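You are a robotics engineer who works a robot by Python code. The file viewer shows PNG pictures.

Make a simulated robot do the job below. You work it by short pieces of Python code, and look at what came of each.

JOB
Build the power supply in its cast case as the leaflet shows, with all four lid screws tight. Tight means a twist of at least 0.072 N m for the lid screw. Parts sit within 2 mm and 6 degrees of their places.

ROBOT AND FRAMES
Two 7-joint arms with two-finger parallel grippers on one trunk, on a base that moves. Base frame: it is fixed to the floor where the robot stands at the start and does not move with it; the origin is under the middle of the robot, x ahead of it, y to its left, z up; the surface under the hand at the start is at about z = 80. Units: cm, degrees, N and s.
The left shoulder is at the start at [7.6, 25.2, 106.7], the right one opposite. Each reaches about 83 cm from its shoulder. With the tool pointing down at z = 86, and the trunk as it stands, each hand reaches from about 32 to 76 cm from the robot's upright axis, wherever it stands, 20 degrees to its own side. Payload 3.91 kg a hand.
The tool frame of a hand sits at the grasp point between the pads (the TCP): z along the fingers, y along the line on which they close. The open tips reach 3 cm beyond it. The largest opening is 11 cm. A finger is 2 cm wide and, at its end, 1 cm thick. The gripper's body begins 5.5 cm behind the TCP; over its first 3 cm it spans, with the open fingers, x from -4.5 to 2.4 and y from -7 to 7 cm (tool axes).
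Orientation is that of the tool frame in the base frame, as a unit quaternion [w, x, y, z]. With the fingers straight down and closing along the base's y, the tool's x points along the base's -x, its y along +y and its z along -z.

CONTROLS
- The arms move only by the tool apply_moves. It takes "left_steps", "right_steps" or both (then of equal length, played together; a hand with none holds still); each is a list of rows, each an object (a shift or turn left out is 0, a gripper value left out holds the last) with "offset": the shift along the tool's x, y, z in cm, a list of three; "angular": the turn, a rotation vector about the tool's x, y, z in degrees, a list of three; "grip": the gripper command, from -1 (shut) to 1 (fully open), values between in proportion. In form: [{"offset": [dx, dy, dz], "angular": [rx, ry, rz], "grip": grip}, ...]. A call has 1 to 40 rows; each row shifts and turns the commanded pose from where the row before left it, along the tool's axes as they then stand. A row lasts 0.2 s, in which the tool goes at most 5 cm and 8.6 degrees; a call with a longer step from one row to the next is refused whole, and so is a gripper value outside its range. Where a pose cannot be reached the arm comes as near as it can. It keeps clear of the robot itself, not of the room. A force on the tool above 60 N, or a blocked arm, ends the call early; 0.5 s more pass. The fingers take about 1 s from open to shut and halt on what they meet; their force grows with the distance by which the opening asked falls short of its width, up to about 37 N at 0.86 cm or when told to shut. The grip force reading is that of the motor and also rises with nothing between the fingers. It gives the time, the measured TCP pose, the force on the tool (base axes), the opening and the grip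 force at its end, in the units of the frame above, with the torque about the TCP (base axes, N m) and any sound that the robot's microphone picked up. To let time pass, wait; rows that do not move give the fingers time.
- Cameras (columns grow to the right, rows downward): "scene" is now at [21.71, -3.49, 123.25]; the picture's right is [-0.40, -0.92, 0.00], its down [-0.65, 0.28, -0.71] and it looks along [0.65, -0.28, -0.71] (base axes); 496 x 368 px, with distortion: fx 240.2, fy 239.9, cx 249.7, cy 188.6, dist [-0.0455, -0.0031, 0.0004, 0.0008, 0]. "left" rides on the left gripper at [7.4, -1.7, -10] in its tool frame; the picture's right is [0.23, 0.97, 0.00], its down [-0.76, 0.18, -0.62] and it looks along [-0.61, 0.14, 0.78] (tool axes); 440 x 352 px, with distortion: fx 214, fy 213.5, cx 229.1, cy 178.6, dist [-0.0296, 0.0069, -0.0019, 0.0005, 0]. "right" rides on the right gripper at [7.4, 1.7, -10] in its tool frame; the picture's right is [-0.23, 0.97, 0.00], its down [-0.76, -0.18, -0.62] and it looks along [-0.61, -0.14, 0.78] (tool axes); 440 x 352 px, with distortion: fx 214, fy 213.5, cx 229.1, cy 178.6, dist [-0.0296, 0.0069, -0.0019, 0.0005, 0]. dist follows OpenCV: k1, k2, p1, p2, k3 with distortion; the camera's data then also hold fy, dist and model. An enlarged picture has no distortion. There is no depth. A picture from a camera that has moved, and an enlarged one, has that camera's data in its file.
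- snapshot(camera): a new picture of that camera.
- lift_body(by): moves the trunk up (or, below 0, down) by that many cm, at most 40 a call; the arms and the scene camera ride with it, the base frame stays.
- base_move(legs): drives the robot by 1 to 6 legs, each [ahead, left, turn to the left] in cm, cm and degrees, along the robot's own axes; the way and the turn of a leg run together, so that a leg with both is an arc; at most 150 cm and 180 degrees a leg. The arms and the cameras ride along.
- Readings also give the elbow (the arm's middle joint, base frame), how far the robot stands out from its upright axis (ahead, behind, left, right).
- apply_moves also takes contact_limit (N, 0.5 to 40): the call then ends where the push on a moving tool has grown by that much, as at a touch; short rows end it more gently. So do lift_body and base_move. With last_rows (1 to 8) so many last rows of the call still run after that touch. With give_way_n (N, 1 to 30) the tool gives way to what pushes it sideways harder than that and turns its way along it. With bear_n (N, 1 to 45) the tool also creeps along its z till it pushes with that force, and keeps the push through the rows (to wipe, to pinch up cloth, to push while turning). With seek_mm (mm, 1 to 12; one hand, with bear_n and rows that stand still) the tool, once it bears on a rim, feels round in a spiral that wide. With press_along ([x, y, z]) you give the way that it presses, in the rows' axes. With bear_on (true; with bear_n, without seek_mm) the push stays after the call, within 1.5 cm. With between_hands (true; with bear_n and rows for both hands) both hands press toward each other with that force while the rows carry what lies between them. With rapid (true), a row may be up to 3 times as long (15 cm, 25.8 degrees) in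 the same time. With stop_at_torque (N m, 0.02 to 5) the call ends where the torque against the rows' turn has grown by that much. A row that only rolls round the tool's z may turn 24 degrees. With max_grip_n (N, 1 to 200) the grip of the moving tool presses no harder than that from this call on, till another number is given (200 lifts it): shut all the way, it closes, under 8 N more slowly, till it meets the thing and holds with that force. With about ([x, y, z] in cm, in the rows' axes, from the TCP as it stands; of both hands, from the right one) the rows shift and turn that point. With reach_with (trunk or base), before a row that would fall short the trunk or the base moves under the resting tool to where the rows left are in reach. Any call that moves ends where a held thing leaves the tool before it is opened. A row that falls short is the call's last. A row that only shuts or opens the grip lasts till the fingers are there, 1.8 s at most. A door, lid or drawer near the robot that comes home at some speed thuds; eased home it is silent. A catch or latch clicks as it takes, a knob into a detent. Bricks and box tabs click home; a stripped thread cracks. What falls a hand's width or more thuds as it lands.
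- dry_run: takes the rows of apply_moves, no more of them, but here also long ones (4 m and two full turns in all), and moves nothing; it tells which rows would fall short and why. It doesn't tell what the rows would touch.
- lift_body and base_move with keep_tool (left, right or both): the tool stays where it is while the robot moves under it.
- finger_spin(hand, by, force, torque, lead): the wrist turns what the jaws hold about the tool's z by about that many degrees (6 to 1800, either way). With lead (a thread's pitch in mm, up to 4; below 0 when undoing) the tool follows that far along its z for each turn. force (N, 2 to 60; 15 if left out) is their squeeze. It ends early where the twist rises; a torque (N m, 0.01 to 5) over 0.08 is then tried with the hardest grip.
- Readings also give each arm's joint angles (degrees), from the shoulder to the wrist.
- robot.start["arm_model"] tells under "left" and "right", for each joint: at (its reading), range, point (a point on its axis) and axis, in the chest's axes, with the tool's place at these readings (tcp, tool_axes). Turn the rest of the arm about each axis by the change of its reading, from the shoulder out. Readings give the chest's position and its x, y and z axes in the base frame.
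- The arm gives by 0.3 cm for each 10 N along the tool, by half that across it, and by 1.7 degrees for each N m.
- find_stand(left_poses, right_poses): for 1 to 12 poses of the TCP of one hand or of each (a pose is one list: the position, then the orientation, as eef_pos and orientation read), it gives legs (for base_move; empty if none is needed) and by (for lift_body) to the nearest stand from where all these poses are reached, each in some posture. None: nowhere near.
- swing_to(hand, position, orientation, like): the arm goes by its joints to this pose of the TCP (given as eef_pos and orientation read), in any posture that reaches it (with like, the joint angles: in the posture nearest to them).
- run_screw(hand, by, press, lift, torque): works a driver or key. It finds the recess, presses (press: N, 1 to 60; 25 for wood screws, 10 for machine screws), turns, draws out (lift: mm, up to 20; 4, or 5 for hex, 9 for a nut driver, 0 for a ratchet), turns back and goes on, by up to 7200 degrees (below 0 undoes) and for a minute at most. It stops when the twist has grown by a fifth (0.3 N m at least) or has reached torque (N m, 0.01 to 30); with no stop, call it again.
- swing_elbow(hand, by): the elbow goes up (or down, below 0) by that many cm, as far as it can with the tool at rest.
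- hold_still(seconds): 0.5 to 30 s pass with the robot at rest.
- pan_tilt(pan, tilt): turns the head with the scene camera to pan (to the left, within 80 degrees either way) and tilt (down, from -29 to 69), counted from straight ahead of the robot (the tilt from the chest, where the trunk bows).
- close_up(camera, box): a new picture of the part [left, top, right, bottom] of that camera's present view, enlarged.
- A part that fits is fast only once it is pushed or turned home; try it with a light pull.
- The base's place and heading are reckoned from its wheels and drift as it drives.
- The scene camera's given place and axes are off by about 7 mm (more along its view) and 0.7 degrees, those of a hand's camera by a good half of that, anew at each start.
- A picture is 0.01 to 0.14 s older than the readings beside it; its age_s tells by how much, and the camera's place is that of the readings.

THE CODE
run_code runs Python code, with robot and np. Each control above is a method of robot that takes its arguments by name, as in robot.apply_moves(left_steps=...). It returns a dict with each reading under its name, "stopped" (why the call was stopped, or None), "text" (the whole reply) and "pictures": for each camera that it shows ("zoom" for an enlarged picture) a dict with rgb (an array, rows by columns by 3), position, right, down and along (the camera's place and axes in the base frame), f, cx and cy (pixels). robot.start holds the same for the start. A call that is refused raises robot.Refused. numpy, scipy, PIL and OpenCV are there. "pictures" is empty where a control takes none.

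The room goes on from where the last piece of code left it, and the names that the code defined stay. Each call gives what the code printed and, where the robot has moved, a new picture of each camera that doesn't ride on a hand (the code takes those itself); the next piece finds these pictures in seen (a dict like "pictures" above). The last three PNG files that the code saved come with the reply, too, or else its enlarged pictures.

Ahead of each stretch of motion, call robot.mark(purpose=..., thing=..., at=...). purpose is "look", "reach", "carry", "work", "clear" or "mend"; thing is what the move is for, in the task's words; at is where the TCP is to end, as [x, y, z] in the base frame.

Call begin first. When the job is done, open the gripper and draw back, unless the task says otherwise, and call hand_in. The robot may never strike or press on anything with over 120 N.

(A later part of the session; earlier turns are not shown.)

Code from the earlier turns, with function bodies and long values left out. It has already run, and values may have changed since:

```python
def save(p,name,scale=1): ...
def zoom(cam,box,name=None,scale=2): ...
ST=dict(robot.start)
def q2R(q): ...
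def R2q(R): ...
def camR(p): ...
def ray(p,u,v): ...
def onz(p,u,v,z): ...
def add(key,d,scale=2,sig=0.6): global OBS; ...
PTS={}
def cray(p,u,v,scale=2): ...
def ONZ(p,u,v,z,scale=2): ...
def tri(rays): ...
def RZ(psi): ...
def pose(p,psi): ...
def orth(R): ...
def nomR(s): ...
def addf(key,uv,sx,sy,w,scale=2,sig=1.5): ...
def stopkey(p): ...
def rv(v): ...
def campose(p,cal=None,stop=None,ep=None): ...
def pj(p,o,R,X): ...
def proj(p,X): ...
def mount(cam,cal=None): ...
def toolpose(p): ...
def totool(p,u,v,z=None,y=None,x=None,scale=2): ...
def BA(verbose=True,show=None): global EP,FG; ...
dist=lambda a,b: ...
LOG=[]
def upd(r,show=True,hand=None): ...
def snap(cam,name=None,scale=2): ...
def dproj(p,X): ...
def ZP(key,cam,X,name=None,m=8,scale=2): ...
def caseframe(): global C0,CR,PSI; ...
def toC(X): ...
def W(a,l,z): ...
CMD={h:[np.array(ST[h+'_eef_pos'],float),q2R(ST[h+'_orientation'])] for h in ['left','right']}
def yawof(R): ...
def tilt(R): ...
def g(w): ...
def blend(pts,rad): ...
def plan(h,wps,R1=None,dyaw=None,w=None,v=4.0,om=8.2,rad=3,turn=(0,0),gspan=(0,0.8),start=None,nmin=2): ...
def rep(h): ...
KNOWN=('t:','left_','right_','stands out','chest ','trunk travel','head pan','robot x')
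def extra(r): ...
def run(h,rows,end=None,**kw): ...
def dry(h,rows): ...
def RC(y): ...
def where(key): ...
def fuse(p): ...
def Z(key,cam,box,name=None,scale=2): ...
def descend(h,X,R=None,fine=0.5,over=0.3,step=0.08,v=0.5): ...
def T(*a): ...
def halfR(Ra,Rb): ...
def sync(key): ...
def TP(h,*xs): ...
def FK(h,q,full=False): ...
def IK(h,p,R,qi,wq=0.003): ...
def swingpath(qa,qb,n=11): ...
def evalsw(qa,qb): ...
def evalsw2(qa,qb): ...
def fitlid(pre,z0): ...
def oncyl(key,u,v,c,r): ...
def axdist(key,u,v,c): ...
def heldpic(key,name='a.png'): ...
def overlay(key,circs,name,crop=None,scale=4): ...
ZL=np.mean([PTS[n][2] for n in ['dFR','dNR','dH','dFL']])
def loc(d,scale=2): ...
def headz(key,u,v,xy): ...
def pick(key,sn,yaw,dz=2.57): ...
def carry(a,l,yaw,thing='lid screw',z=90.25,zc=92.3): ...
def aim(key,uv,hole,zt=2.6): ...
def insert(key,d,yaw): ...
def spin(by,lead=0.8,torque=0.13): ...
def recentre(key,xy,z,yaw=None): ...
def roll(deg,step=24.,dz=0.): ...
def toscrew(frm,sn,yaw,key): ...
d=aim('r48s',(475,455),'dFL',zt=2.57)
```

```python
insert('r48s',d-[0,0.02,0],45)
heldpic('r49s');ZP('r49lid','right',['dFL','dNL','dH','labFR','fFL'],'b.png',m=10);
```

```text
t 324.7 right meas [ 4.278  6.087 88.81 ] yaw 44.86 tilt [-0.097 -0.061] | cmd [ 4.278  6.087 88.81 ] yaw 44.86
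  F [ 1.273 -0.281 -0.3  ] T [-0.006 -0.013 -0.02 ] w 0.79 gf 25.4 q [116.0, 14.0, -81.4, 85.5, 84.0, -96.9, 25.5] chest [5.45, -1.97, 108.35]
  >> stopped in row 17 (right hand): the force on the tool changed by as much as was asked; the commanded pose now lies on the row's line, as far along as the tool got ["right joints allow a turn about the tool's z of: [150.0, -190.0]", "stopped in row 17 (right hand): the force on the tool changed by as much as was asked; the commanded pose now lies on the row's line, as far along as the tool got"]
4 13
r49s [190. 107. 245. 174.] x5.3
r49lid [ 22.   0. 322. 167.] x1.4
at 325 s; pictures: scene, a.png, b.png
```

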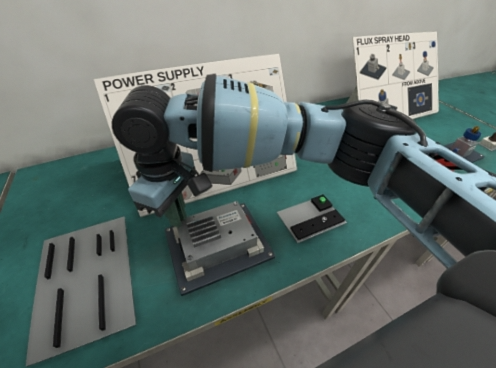

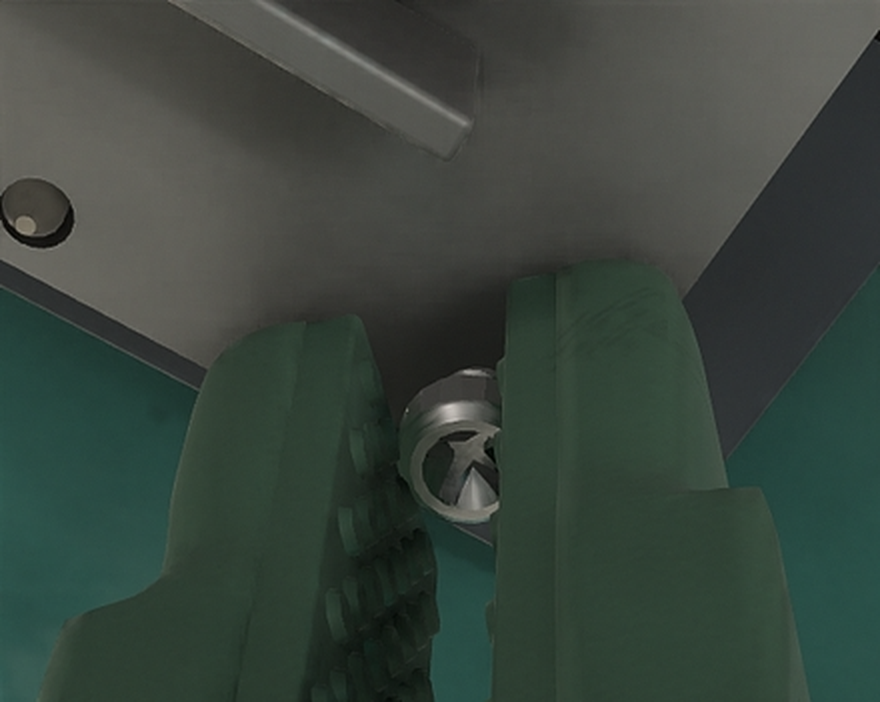

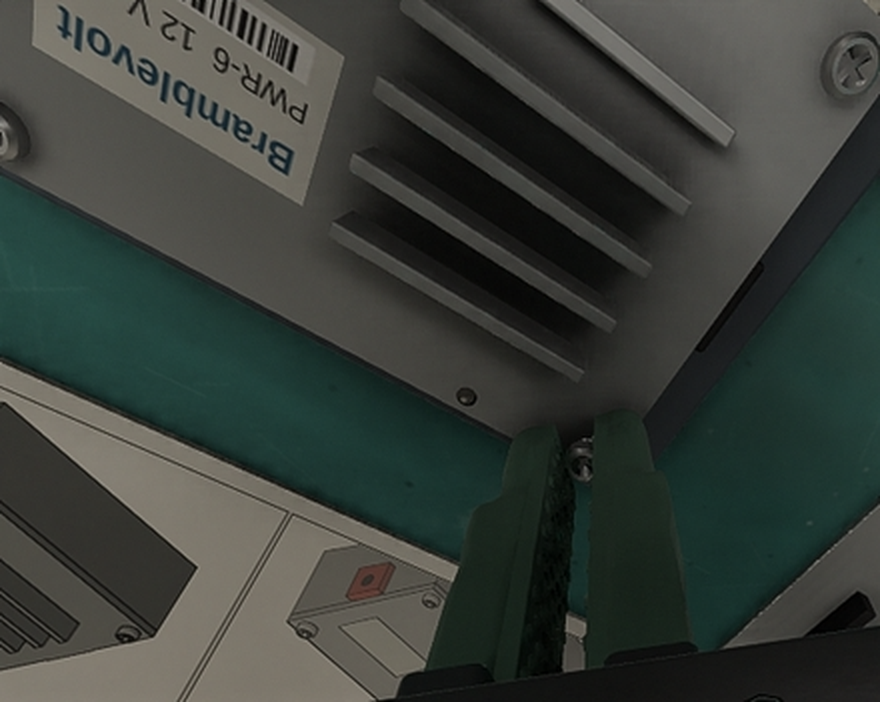

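```python
loc({'r49lid':dict(labNL=(344,56),labFL=(304,206),labFR=(32,44),hNL=(855,66)),'r49s':dict(dpF=(37,213))});tp=where('r49s')
print('tips above lid',tp[0][2]-2.99-ZL,totool('r49s',463,470,z=2.57),headz('r49s',463,470,(4.28,6.02))-[0,0,ZL])
assert 'every row' in dry('right',roll(130)+roll(-310))
robot.mark(purpose='work',thing='lid screw',at=W(4.3,6,88.63).tolist())
def brief(r,tag=''):
    print(tag,'t',ST['t'],toC(ST['right_eef_pos']),'F',CR.T@ST['right_ft_force'],'Tz',ST['right_torque'][2],'w',ST['right_width'],'gf',ST['right_finger_force'],'q67',ST['right_joint angles'][5:],'tilt',tilt(q2R(ST['right_orientation'])).round(1),r['stopped'],[l for l in r['text'].split('\n') if not l.startswith(KNOWN+('right joints',))])
def raw(rows,tag='',**kw):
    r=upd(robot.apply_moves(right_steps=rows,**kw),show=False);CMD['right']=[np.array(ST['right_eef_pos'],float),q2R(ST['right_orientation'])];brief(r,tag);return r
def stroke(deg=310,dz=0.04,gn=20):
    r=raw([{'grip':g(1.4)}]+roll(-deg)+[{'grip':-1}],'back',max_grip_n=gn)
    assert not r['stopped'] and 0.65<ST['right_width']<0.95
    r=raw(roll(deg,dz=dz),'fwd ');assert not r['stopped'];return r
raw(roll(130,dz=0.02),'first')
for i in range(3): stroke()
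heldpic('r50s');ZP('r50lid','right',['dFL','hNL','dH','fFL'],'b.png',m=10);
```

```text
loc ['r49lid', 'r49s'] [-0.015 -0.068 -0.014  0.062  0.079  0.084] max res px 0.83
vis [ 4.311  6.034 88.808] yaw 44.98 tilt [-0.152 -0.043] | cmd [ 4.278  6.087 88.81 ] yaw 44.86 stop [-0.015 -0.068 -0.014  0.062  0.079  0.084]
tips above lid 0.2785898167091574 [-0.018 -0.048  2.57 ] [4.299 5.983 0.796]
21 rows: every row is in reach
first t 326.4 [ 4.266  6.061 88.78 ] F [-0.35   0.085  0.1  ] Tz -0.02 w 0.79 gf 25.9 q67 [-101.2, 154.7] tilt [ 0.  -0.2] None []
back t 330.9 [ 4.257  6.058 88.8  ] F [-0.197  0.248  0.5  ] Tz -0.01 w 0.84 gf 15.7 q67 [-94.5, -154.6] tilt [-0.1 -0.2] None []
fwd  t 334.6 [ 4.263  6.156 88.77 ] F [ 0.034 -0.094  1.   ] Tz -0.02 w 0.8 gf 27.5 q67 [-100.6, 154.8] tilt [-0.2  0.1] None []
back t 339.5 [ 4.315  6.015 88.91 ] F [ 3.256 -1.048  2.2  ] Tz 0.01 w 0.81 gf 17.4 q67 [-94.4, -154.2] tilt [0.1 0.1] None []
fwd  t 342.7 [ 4.243  6.095 88.89 ] F [ 3.119 -0.672  1.   ] Tz -0.01 w 0.81 gf 17.8 q67 [-101.0, 155.4] tilt [ 0.1 -0.2] None []
back t 346.8 [ 4.237  6.082 88.94 ] F [ 0.821 -1.084 -0.1  ] Tz 0.0 w 0.8 gf 15.0 q67 [-94.4, -154.5] tilt [0.3 0.2] None []
fwd  t 350.0 [ 4.236  6.114 88.92 ] F [ 1.856 -1.878 -0.5  ] Tz 0.0 w 0.75 gf 27.2 q67 [-101.1, 155.4] tilt [ 0.3 -0.2] None []
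r50s [187. 109. 243. 176.] x5.2
r50lid [ 91.  73. 261. 240.] x2.1
at 350 s; pictures: scene, a.png, b.png
```

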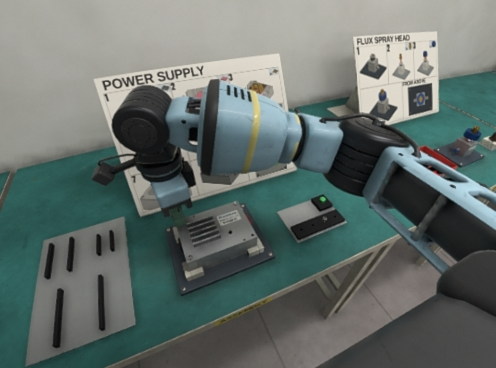

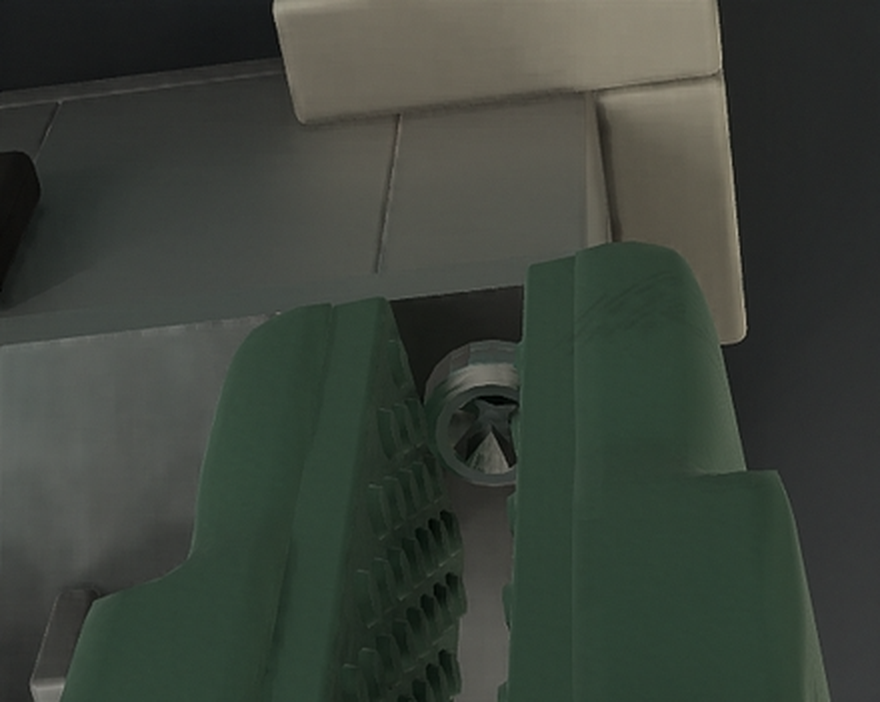

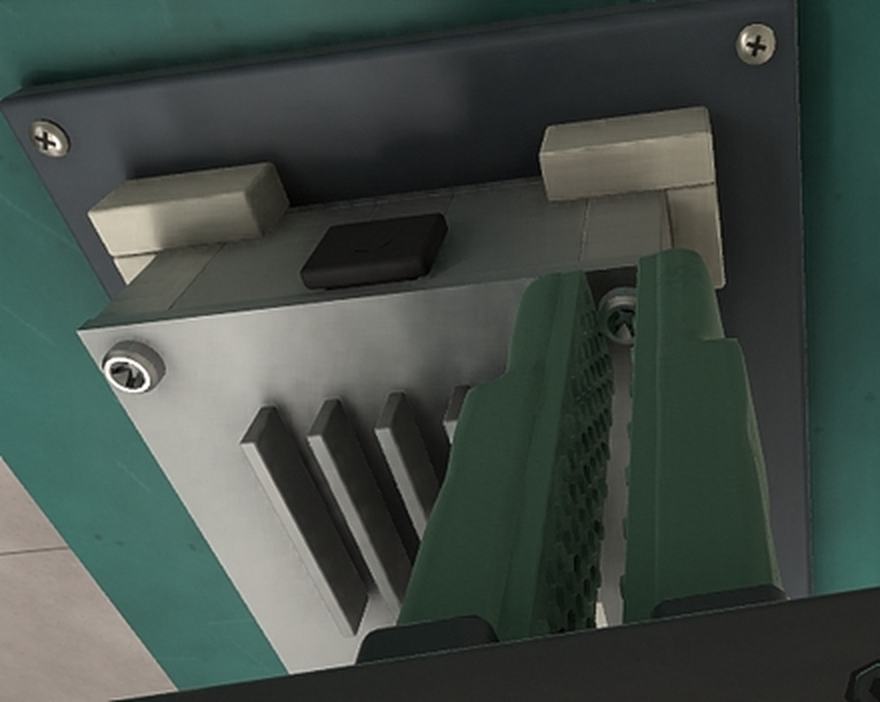

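```python
loc({'r50lid':dict(hNL=(127,374.5),kNL=(77,331),fNL=(45,140),fFL=(757,46))});tp=where('r50s')
print('tips above lid',tp[0][2]-2.99-ZL,'head in tool',totool('r50s',489,435,x=0),headz('r50s',489,435,(4.28,6.02))-[0,0,ZL])
print('edge',toC(ONZ('r50s',450,293,ZL)),toC('kFL'))
for l in LOG[-8:]: print(l['chest position'],l['trunk travel left (down, up)'])
```

```text
loc ['r50lid'] [-0.102 -0.001 -0.028  0.003 -0.049  0.855] max res px 0.49
vis [ 4.302  6.054 88.86 ] yaw -84.41 tilt [ 0.244 -0.198] | cmd [ 4.236  6.114 88.92 ] yaw -85.24 stop [-0.102 -0.001 -0.028  0.003 -0.049  0.855]
tips above lid 0.3302116437278215 head in tool [ 0.    -0.027  2.744] [4.282 6.02  0.538]
edge [ 4.127  6.769 85.539] [ 4.94   6.745 85.541]
[5.45, -1.97, 108.35] [-33.6, 17.8]
[5.44, -2.04, 108.42] [-33.6, 17.8]
[5.35, -1.94, 108.41] [-33.6, 17.8]
[5.52, -1.98, 108.23] [-33.6, 17.8]
[5.37, -2.12, 108.29] [-33.6, 17.8]
[5.38, -2.12, 108.34] [-33.6, 17.8]
[5.46, -2.04, 108.52] [-33.6, 17.8]
[5.5, -1.99, 108.34] [-33.6, 17.8]
at 350 s; pictures: none, as the robot has not moved
```

```python
def stroke(deg=310,dzb=0.,gn=20,fwd=None,step=24.):
    r=raw([{'grip':g(1.4)}]+roll(-deg,dz=dzb)+[{'grip':-1}],'back',max_grip_n=gn)
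    assert not r['stopped'] and 0.65<ST['right_width']<0.95
    r=raw(roll(fwd or deg,step),'fwd ');assert not r['stopped'];return r
stroke(dzb=0.18);stroke()
heldpic('r51s');ZP('r51lid','right',['dFL','hNL','dH','fFL'],'b.png',m=10);
```

```text
back t 354.4 [ 4.41   6.103 88.72 ] F [ 1.145 -0.221  0.5  ] Tz 0.02 w 0.81 gf 23.8 q67 [-94.0, -154.6] tilt [-0.1 -0.1] None []
fwd  t 357.6 [ 4.345  6.079 88.61 ] F [-0.239 -0.513 -0.5  ] Tz 0.02 w 0.81 gf 23.0 q67 [-100.9, 154.8] tilt [-0.1 -0.1] None []
back t 362.3 [ 4.259  5.963 88.64 ] F [ 2.351 -1.484  0.2  ] Tz -0.01 w 0.8 gf 28.2 q67 [-93.8, -154.2] tilt [0.3 0. ] None []
fwd  t 365.6 [ 4.269  5.966 88.62 ] F [ 0.513 -0.239  0.4  ] Tz 0.04 w 0.77 gf 26.6 q67 [-100.2, 155.2] tilt [-0.1 -0.1] None []
r51s [190. 109. 245. 174.] x5.3
r51lid [ 93.  72. 263. 240.] x2.1
at 366 s; pictures: scene, a.png, b.png
```

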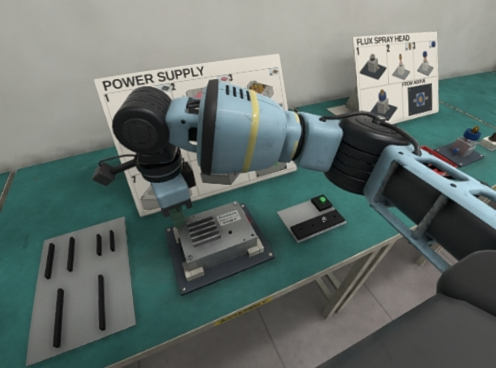

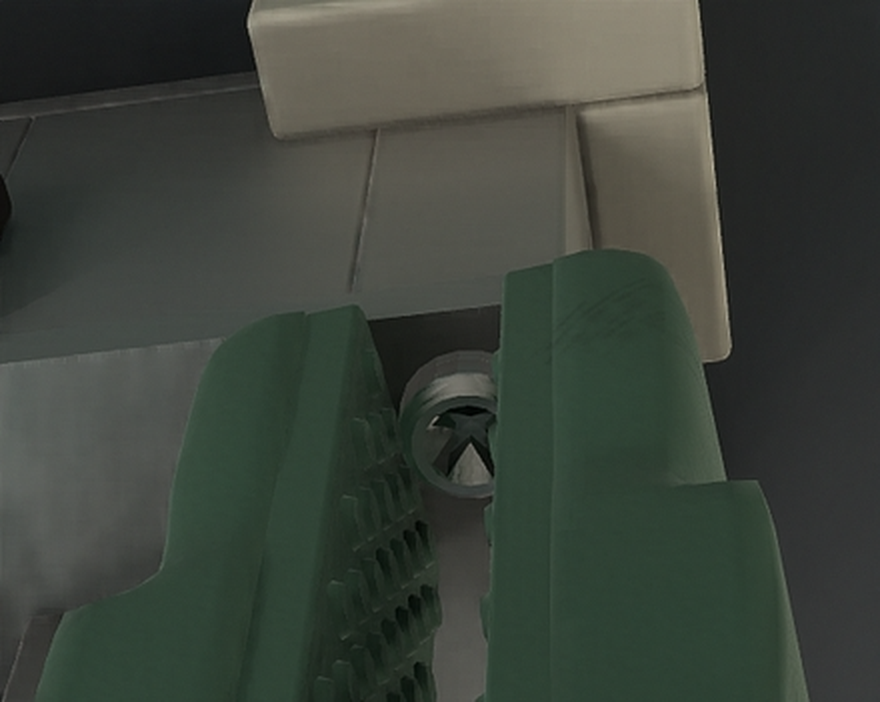

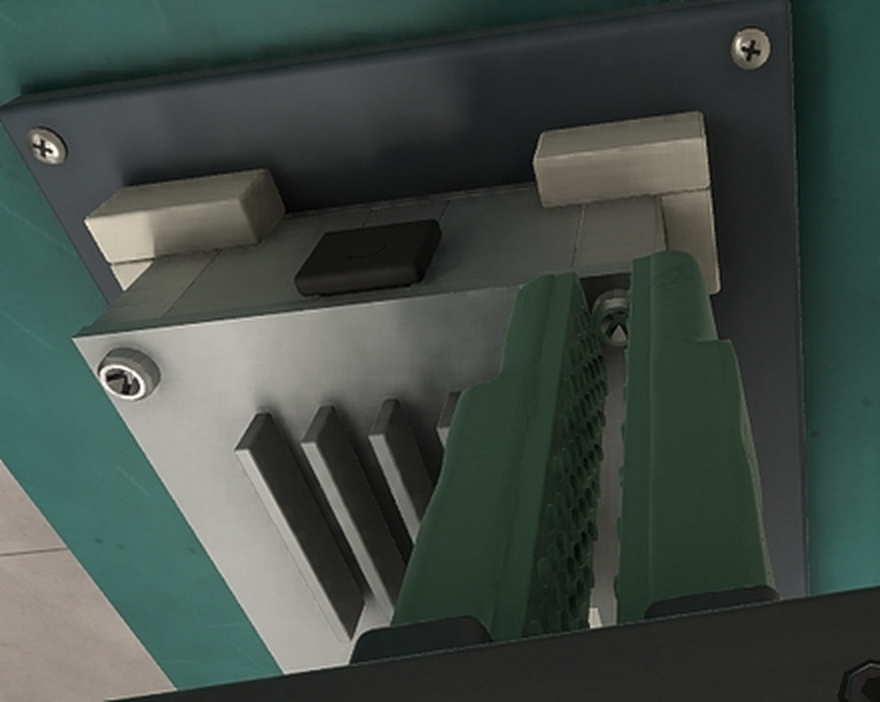

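```python
loc({'r51lid':dict(hNL=(121,382),kNL=(72,338),fNL=(42,148),fFL=(752,50))});tp=where('r51s')
print('tips above lid',tp[0][2]-2.99-ZL,headz('r51s',466,445,(4.28,6.02))-[0,0,ZL])
stroke(310,gn=200,fwd=180,step=10)
heldpic('r52s');ZP('r52lid','right',['dFL','dNL','dH','labFR','fFL'],'b.png',m=10);
```

```text
loc ['r51lid'] [-0.013  0.028 -0.     0.073 -0.045  0.522] max res px 0.57
vis [ 4.295  6.03  88.695] yaw -84.79 tilt [-0.05   0.027] | cmd [ 4.269  5.966 88.62 ] yaw -85.24 stop [-0.013  0.028 -0.     0.073 -0.045  0.522]
tips above lid 0.16547684711993327 [4.267 6.023 0.406]
back t 369.7 [ 4.276  5.947 88.62 ] F [ 0.367  0.453 -0.3  ] Tz 0.0 w 0.76 gf 37.0 q67 [-93.7, -154.5] tilt [0.1 0.1] None []
fwd  t 373.7 [ 4.293  5.986 88.61 ] F [ 2.163 -1.553  0.6  ] Tz -0.02 w 0.7 gf 37.4 q67 [-96.5, 25.5] tilt [0. 0.] None []
r52s [189. 107. 244. 174.] x5.2
r52lid [ 19.   0. 324. 168.] x1.4
at 374 s; pictures: scene, a.png, b.png
```

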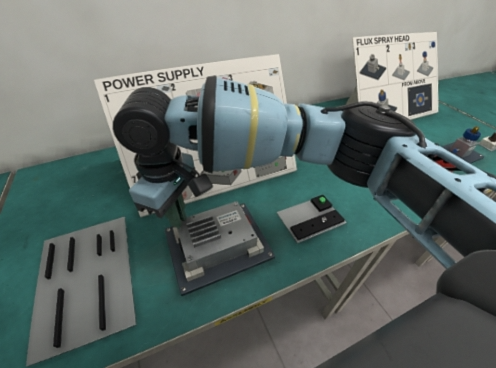

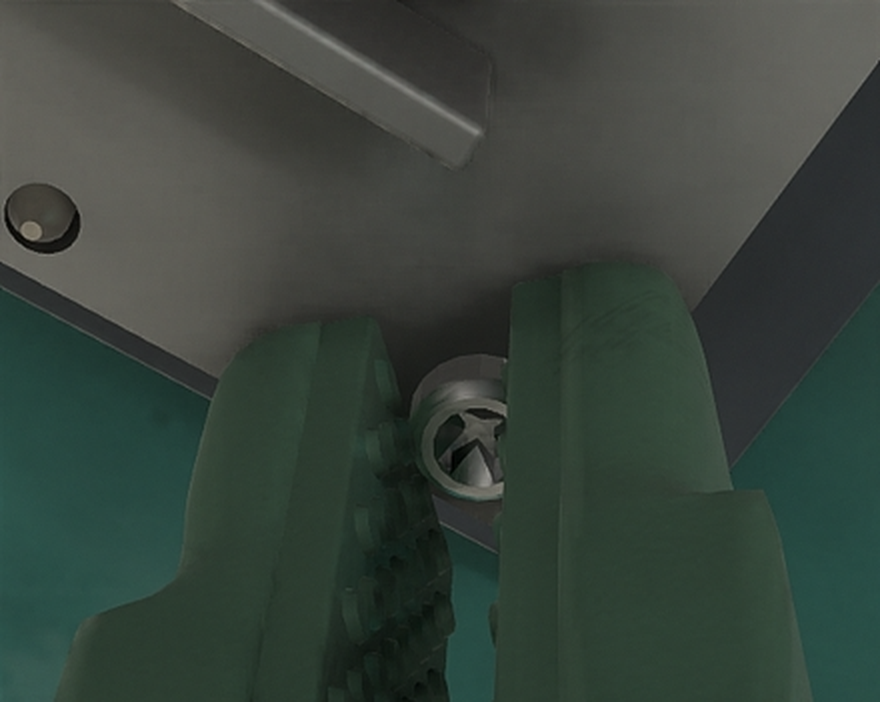

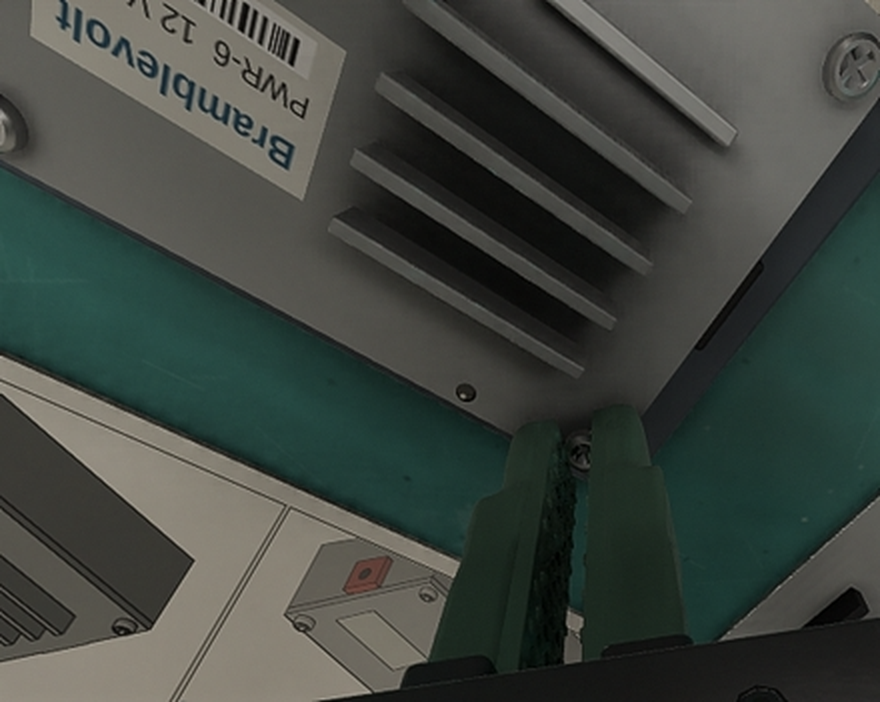

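```python
loc({'r52lid':dict(labNL=(346,50),labFL=(305,202),labFR=(30,35),hNL=(858,66)),'r52s':dict(dpF=(43,218))});tp=where('r52s')
print('tips above lid',tp[0][2]-2.99-ZL,headz('r52s',474,449,(4.28,6.02))-[0,0,ZL])
raw(roll(60,7.5),'on')
heldpic('r53s');
```

```text
loc ['r52lid', 'r52s'] [ 0.048 -0.059  0.02   0.042  0.071  0.596] max res px 1.17
vis [ 4.333  6.042 88.651] yaw 45.47 tilt [-0.128  0.076] | cmd [ 4.293  5.986 88.61 ] yaw 44.99 stop [ 0.048 -0.059  0.02   0.042  0.071  0.596]
tips above lid 0.12132167263668237 [4.3   5.982 0.413]
on t 375.7 [ 4.215  5.968 88.6  ] F [ 0.103 -0.282  0.3  ] Tz 0.09 w 0.76 gf 36.8 q67 [-98.3, 85.4] tilt [0.1 0. ] None []
r53s [188. 109. 243. 175.] x5.3
at 376 s; pictures: scene, a.png
```

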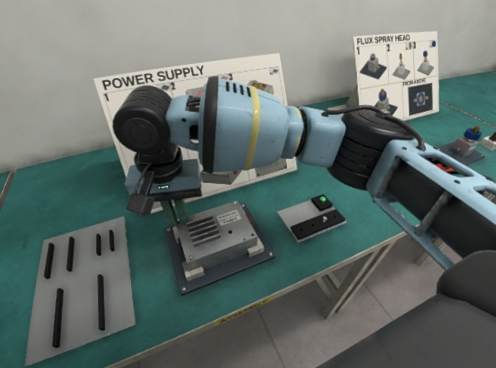

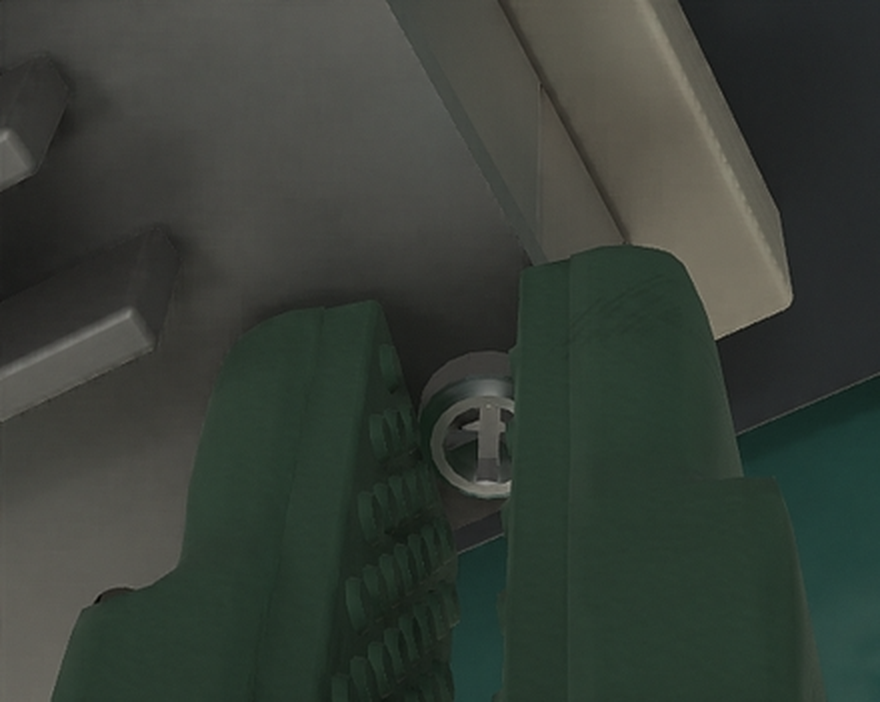

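```python
raw(roll(15,5),'on')
heldpic('r54s');
```

```text
on t 376.6 [ 4.208  5.987 88.61 ] F [-0.324 -0.863 -0.3  ] Tz 0.05 w 0.78 gf 37.1 q67 [-98.3, 100.3] tilt [-0.1  0. ] None []
r54s [187. 108. 242. 174.] x5.3
at 377 s; pictures: scene, a.png
```

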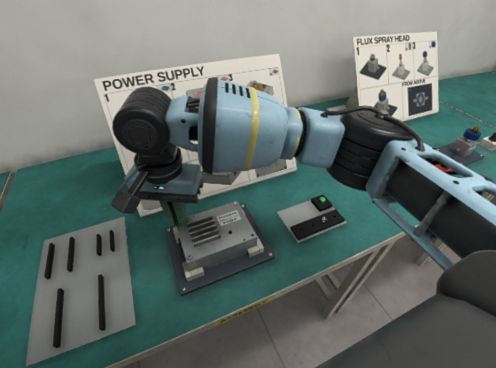

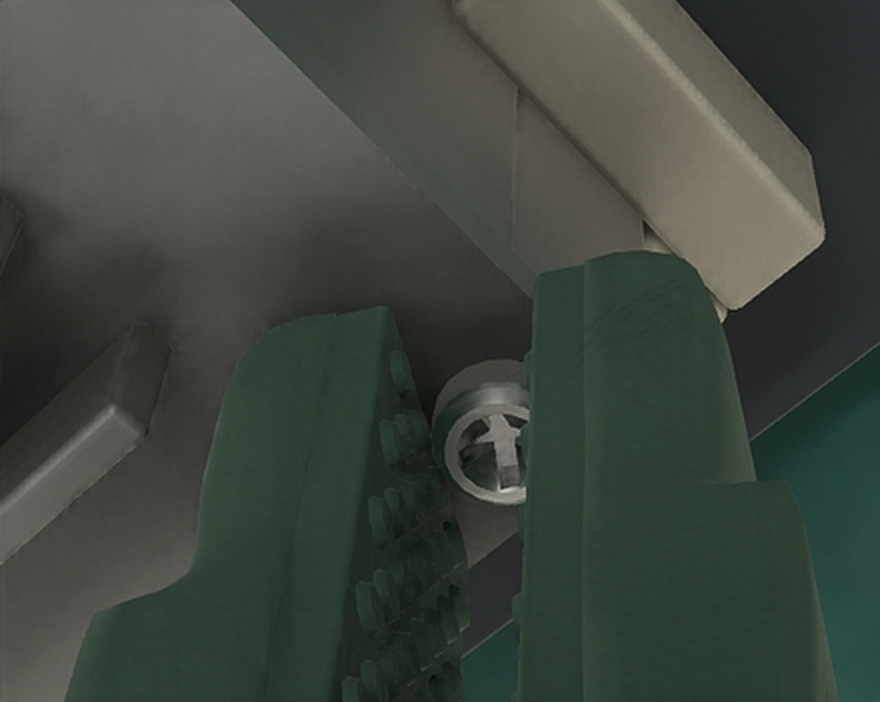

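```python
r=upd(robot.hold_still(seconds=0.5),show=False);brief(r,'still')
raw(roll(30,5),'test',stop_at_torque=0.09)
heldpic('r55s');
```

```text
still t 377.1 [ 4.208  5.987 88.61 ] F [-0.735  0.264  0.2  ] Tz 0.05 w 0.78 gf 36.6 q67 [-98.3, 100.3] tilt [-0.1  0. ] None []
test t 379.3 [ 4.301  6.169 88.7  ] F [-0.777 -0.496  0.4  ] Tz 0.02 w 0.77 gf 37.0 q67 [-99.5, 128.9] tilt [ 0.1 -0.1] stopped in row 6 (right hand): the torque grew by the amount asked; the commanded pose is now the measured one ['stopped in row 6 (right hand): the torque grew by the amount asked; the commanded pose is now the measured one']
r55s [189. 108. 245. 175.] x5.2
at 379 s; pictures: scene, a.png
```

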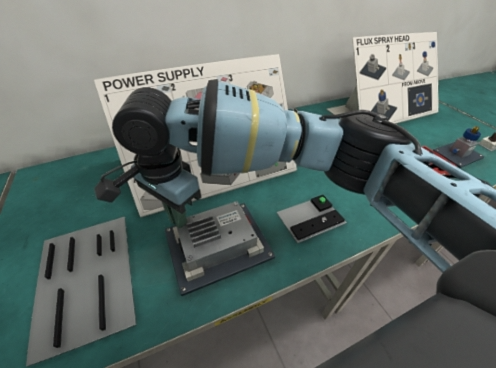

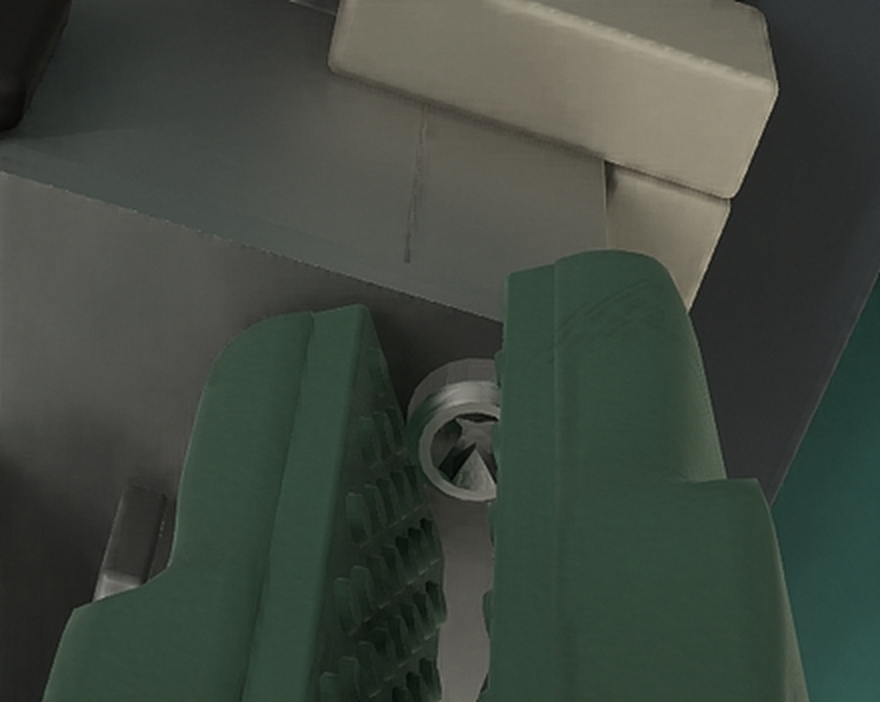

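```python
toscrew((4.29,6.04,88.65),'sc3',45,'r56')
ZP('s56s','scene',['dNL','dFL','dH'],'c.png',m=8);
```

```text
t 379.9 right meas [ 4.298  6.179 88.7  ] yaw -58.52 tilt [0. 0.] | cmd [ 4.298  6.179 88.7  ] yaw -58.52
  F [ 0.35  -0.085 -0.6  ] T [ 0.    0.   -0.04] w 1.53 gf 0.1 q [113.1, 13.5, -77.8, 85.7, 80.8, -99.4, 128.8] chest [5.39, -1.92, 108.41]
  >> None ['left_mean force: [-0.08, -0.06, 0.22]', 'right_mean force: [0.24, -0.25, 0.36]', "right joints allow a turn about the tool's z of: [40.0, -300.0]"]
18 rows: every row is in reach
t 383.7 right meas [ -4.534 -23.311  85.94 ] yaw 44.99 tilt [-0.062  0.097] | cmd [ -4.499 -23.454  85.8  ] yaw 45.00
  F [-0.668  1.247  0.6  ] T [ 0.003 -0.009  0.03 ] w 2.05 gf 0.1 q [109.0, 66.3, -78.1, 119.2, 85.6, -92.5, 7.0] chest [5.56, -2.05, 107.79]
  >> None ["right joints allow a turn about the tool's z of: [160.0, -180.0]"]
r56s [192. 113. 248. 169.] x6.2
r56C [162.  60. 321. 227.] x2.1
s56s [171. 213. 238. 265.] x7.0
at 384 s; pictures: scene, a.png, b.png, c.png
```

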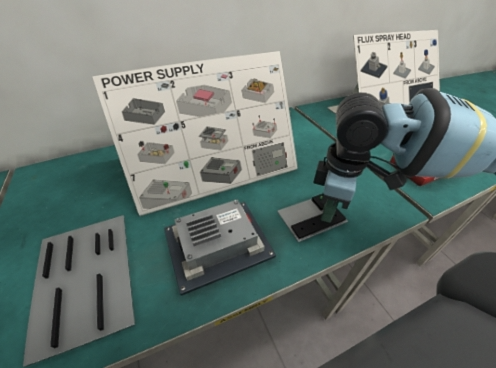

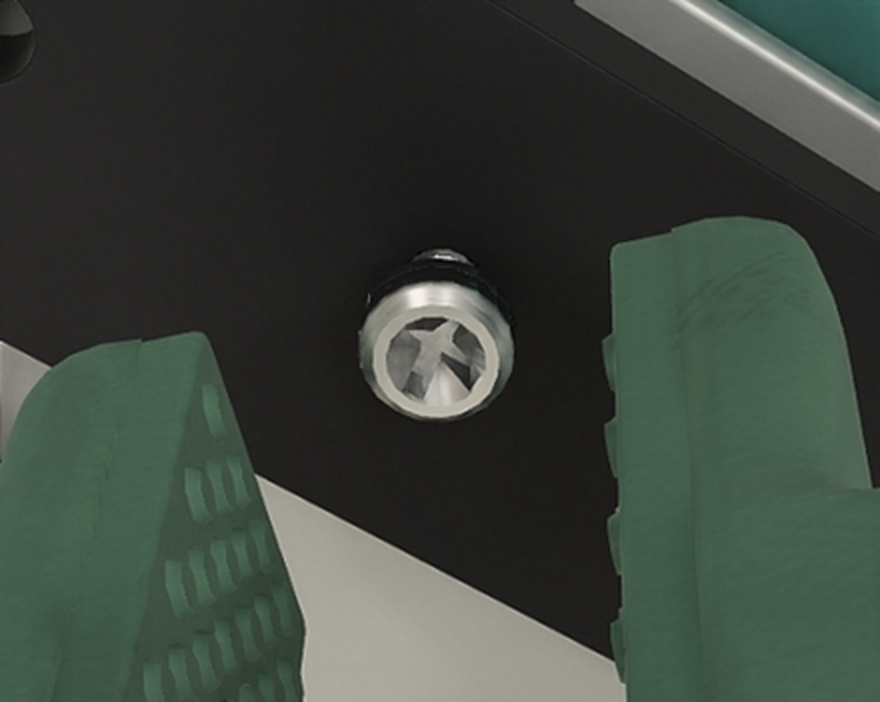

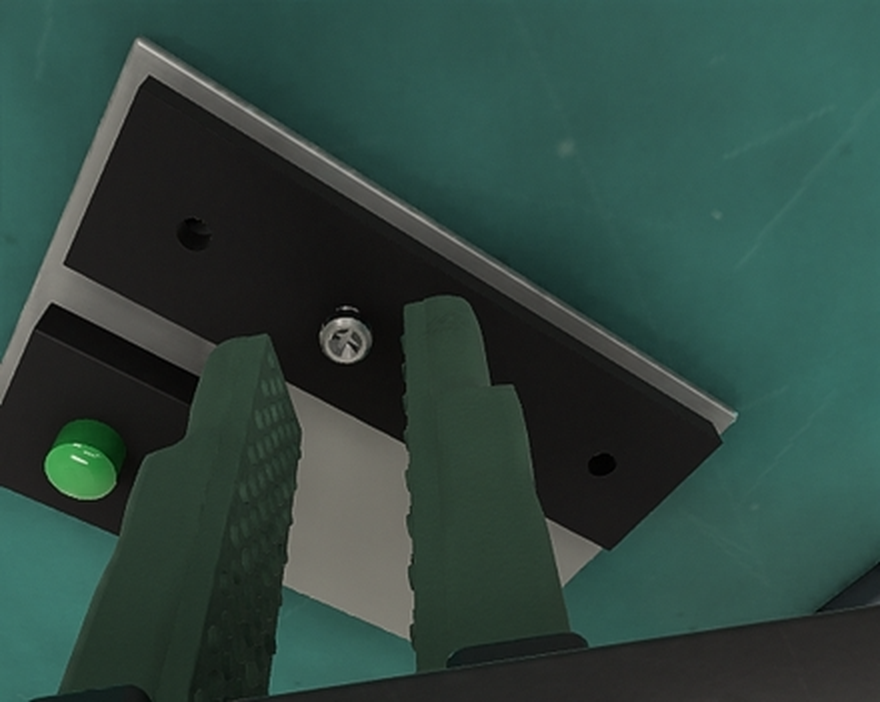

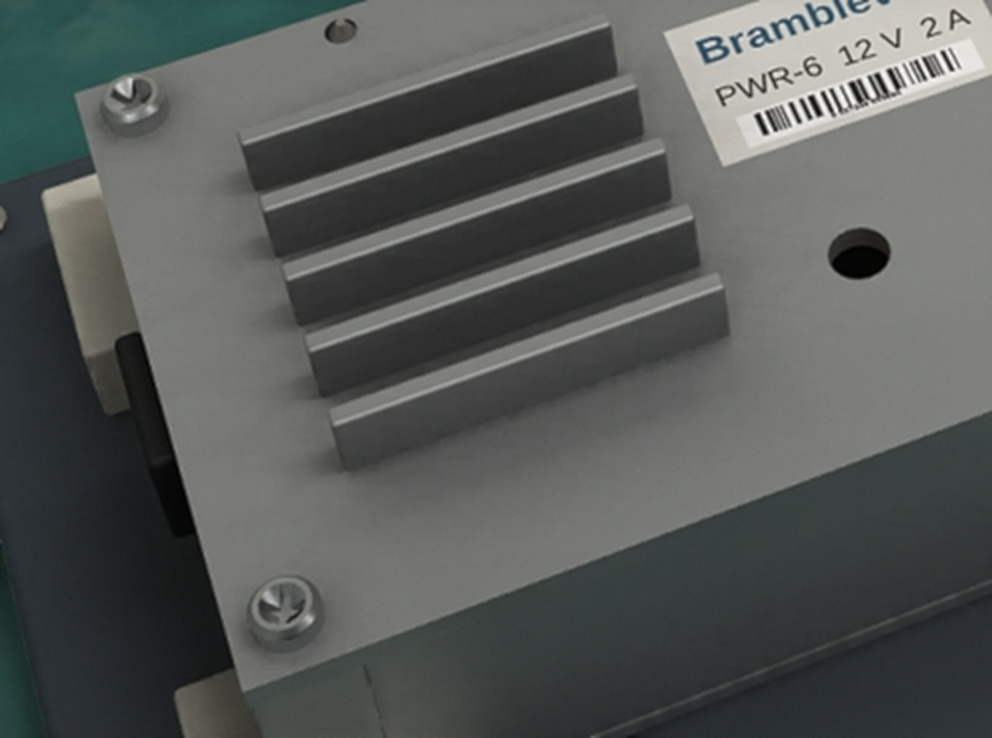

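```python
loc({'r56s':dict(sc3=(436,362)),'r56C':dict(uNL=(738,414),uNR=(138,37))})
pick('r56s','sc3',45);heldpic('r57s',None)
assert 0.75<ST['right_width']<0.95
carry(-4.29,-6.0,45,zc=91.8)
heldpic('r58s');ZP('r58lid','right',['dNR','hNL','dH','labFR','fNR'],'b.png',m=10);
```

```text
loc ['r56s', 'r56C'] [-0.061 -0.029 -0.045  0.084 -0.056  0.019] max res px 0.79
vis [ -4.573 -23.379  85.899] yaw 44.85 tilt [-0.091  0.213] | cmd [ -4.499 -23.454  85.8  ] yaw 45.00 stop [-0.061 -0.029 -0.045  0.084 -0.056  0.019]
t 385.6 right meas [ -4.553 -23.404  84.36 ] yaw 44.74 tilt [ 0.219 -0.132] | cmd [ -4.499 -23.454  84.457] yaw 45.00
  F [ 0.334 -0.623  0.4  ] T [-0.04  -0.036  0.05 ] w 0.84 gf 16.0 q [107.2, 66.4, -78.7, 119.1, 83.6, -90.8, 7.0] chest [5.56, -2.05, 107.79]
  >> None ["right joints allow a turn about the tool's z of: [160.0, -180.0]"]
r57s [190. 109. 245. 175.] x5.3
14 rows: every row is in reach
t 388.7 right meas [-4.359 -6.015 90.15 ] yaw 44.74 tilt [ 0.281 -0.229] | cmd [-4.29 -6.   90.25] yaw 45.00
  F [1.153 0.633 0.   ] T [ 0.02  -0.025 -0.02 ] w 0.82 gf 15.6 q [116.0, 38.6, -78.3, 117.0, 89.1, -99.3, 32.8] chest [5.61, -2.03, 107.74]
  >> None ["right joints allow a turn about the tool's z of: [140.0, -200.0]"]
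r58s [189. 107. 245. 174.] x5.2
r58lid [176.  58. 345. 212.] x2.3
at 389 s; pictures: scene, a.png, b.png
```

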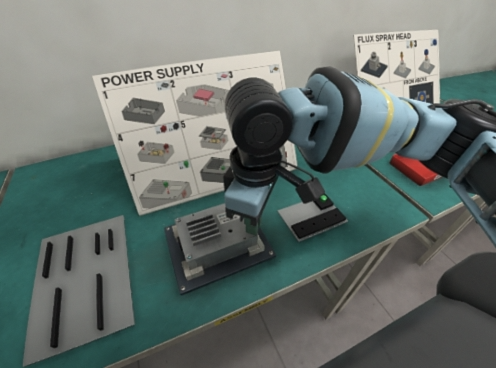

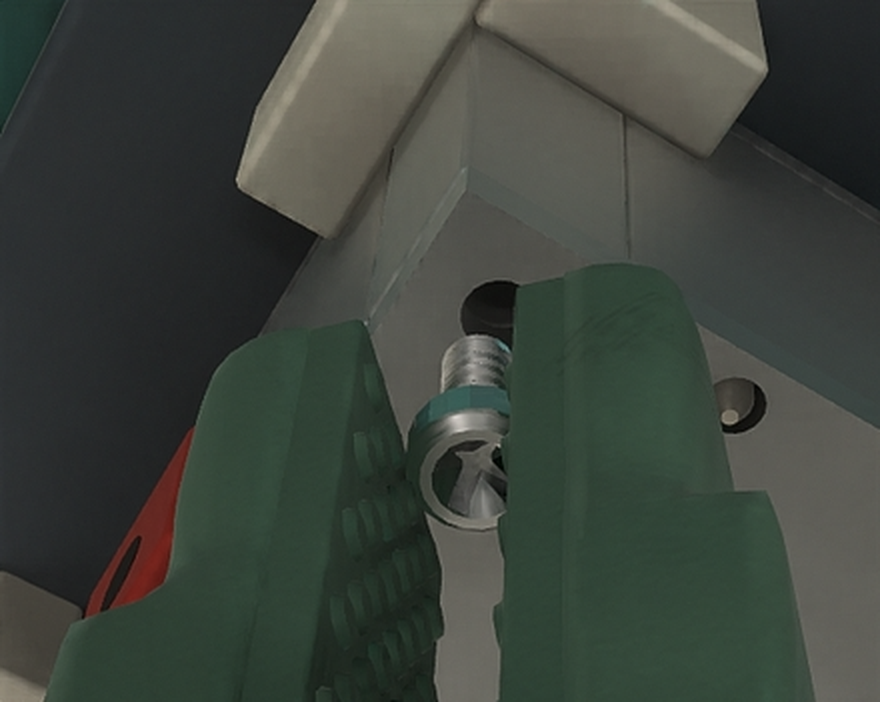

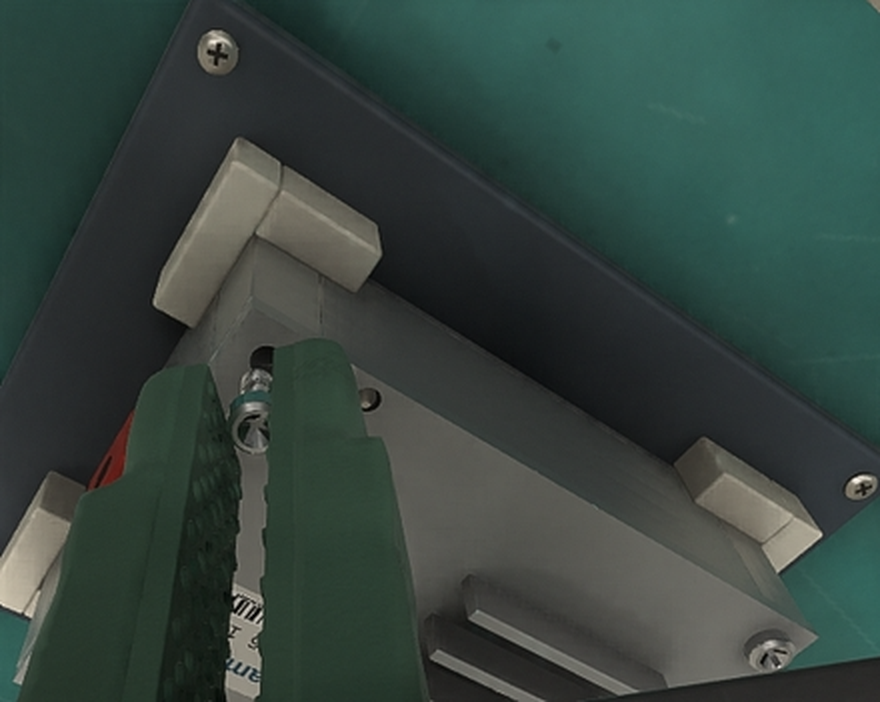

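```python
loc({'r58lid':dict(hNL=(774.5,657),kNL=(819,635),fNR=(218,54),fNL=(863,489)),'r58s':dict(dNR=(498,313),dpN=(737,405.5))})
loc({'r58lid':dict(hNL=(774.5,657),kNL=(819,635)),'r58s':dict(dNR=(498,313),dpN=(737,405.5))})
d=aim('r58s',(474,477),'dNR',zt=2.57)
```

```text
loc ['r58lid', 'r58s'] [ 0.028 -0.102  0.047  0.081  0.055  0.123] max res px 1.26
loc ['r58lid', 'r58s'] [ 0.019 -0.137 -0.03   0.221 -0.101  0.181] max res px 1.14
vis [-4.251 -6.037 90.14 ] yaw 44.94 tilt [0.189 0.163] | cmd [-4.29 -6.   90.25] yaw 45.00 stop [ 0.019 -0.137 -0.03   0.221 -0.101  0.181]
in tool [-0.047 -0.021  2.57 ] tip [-4.189 -6.007 85.99 ] hole [-4.333 -5.96  85.538] delta [-0.145  0.048 -0.452]
at 389 s; pictures: a.png
```

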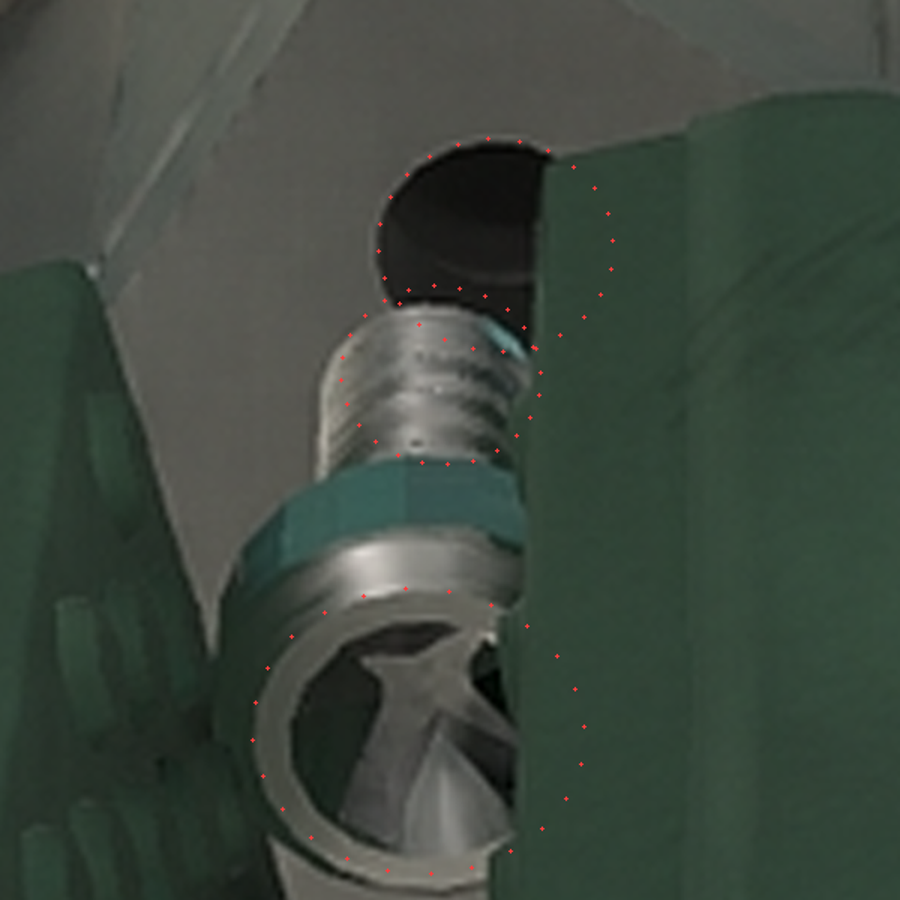

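```python
insert('r58s',np.array([-0.15,0.05,d[2]]),45)
heldpic('r59s');ZP('r59lid','right',['dNR','hNL','dH','labFR','fNR'],'b.png',m=10);
```

```text
t 392.3 right meas [-4.296 -6.013 88.85 ] yaw 44.86 tilt [-0.255 -0.026] | cmd [-4.296 -6.013 88.85 ] yaw 44.86
  F [0.213 0.291 0.4  ] T [-0.018 -0.038 -0.02 ] w 0.82 gf 16.1 q [114.4, 38.7, -78.9, 117.0, 87.7, -98.3, 32.4] chest [5.61, -2.03, 107.74]
  >> stopped in row 16 (right hand): the force on the tool changed by as much as was asked; the commanded pose now lies on the row's line, as far along as the tool got ["right joints allow a turn about the tool's z of: [140.0, -200.0]", "stopped in row 16 (right hand): the force on the tool changed by as much as was asked; the commanded pose now lies on the row's line, as far along as the tool got"]
3 13
r59s [187. 107. 242. 174.] x5.3
r59lid [172.  62. 348. 222.] x2.2
at 392 s; pictures: scene, a.png, b.png
```

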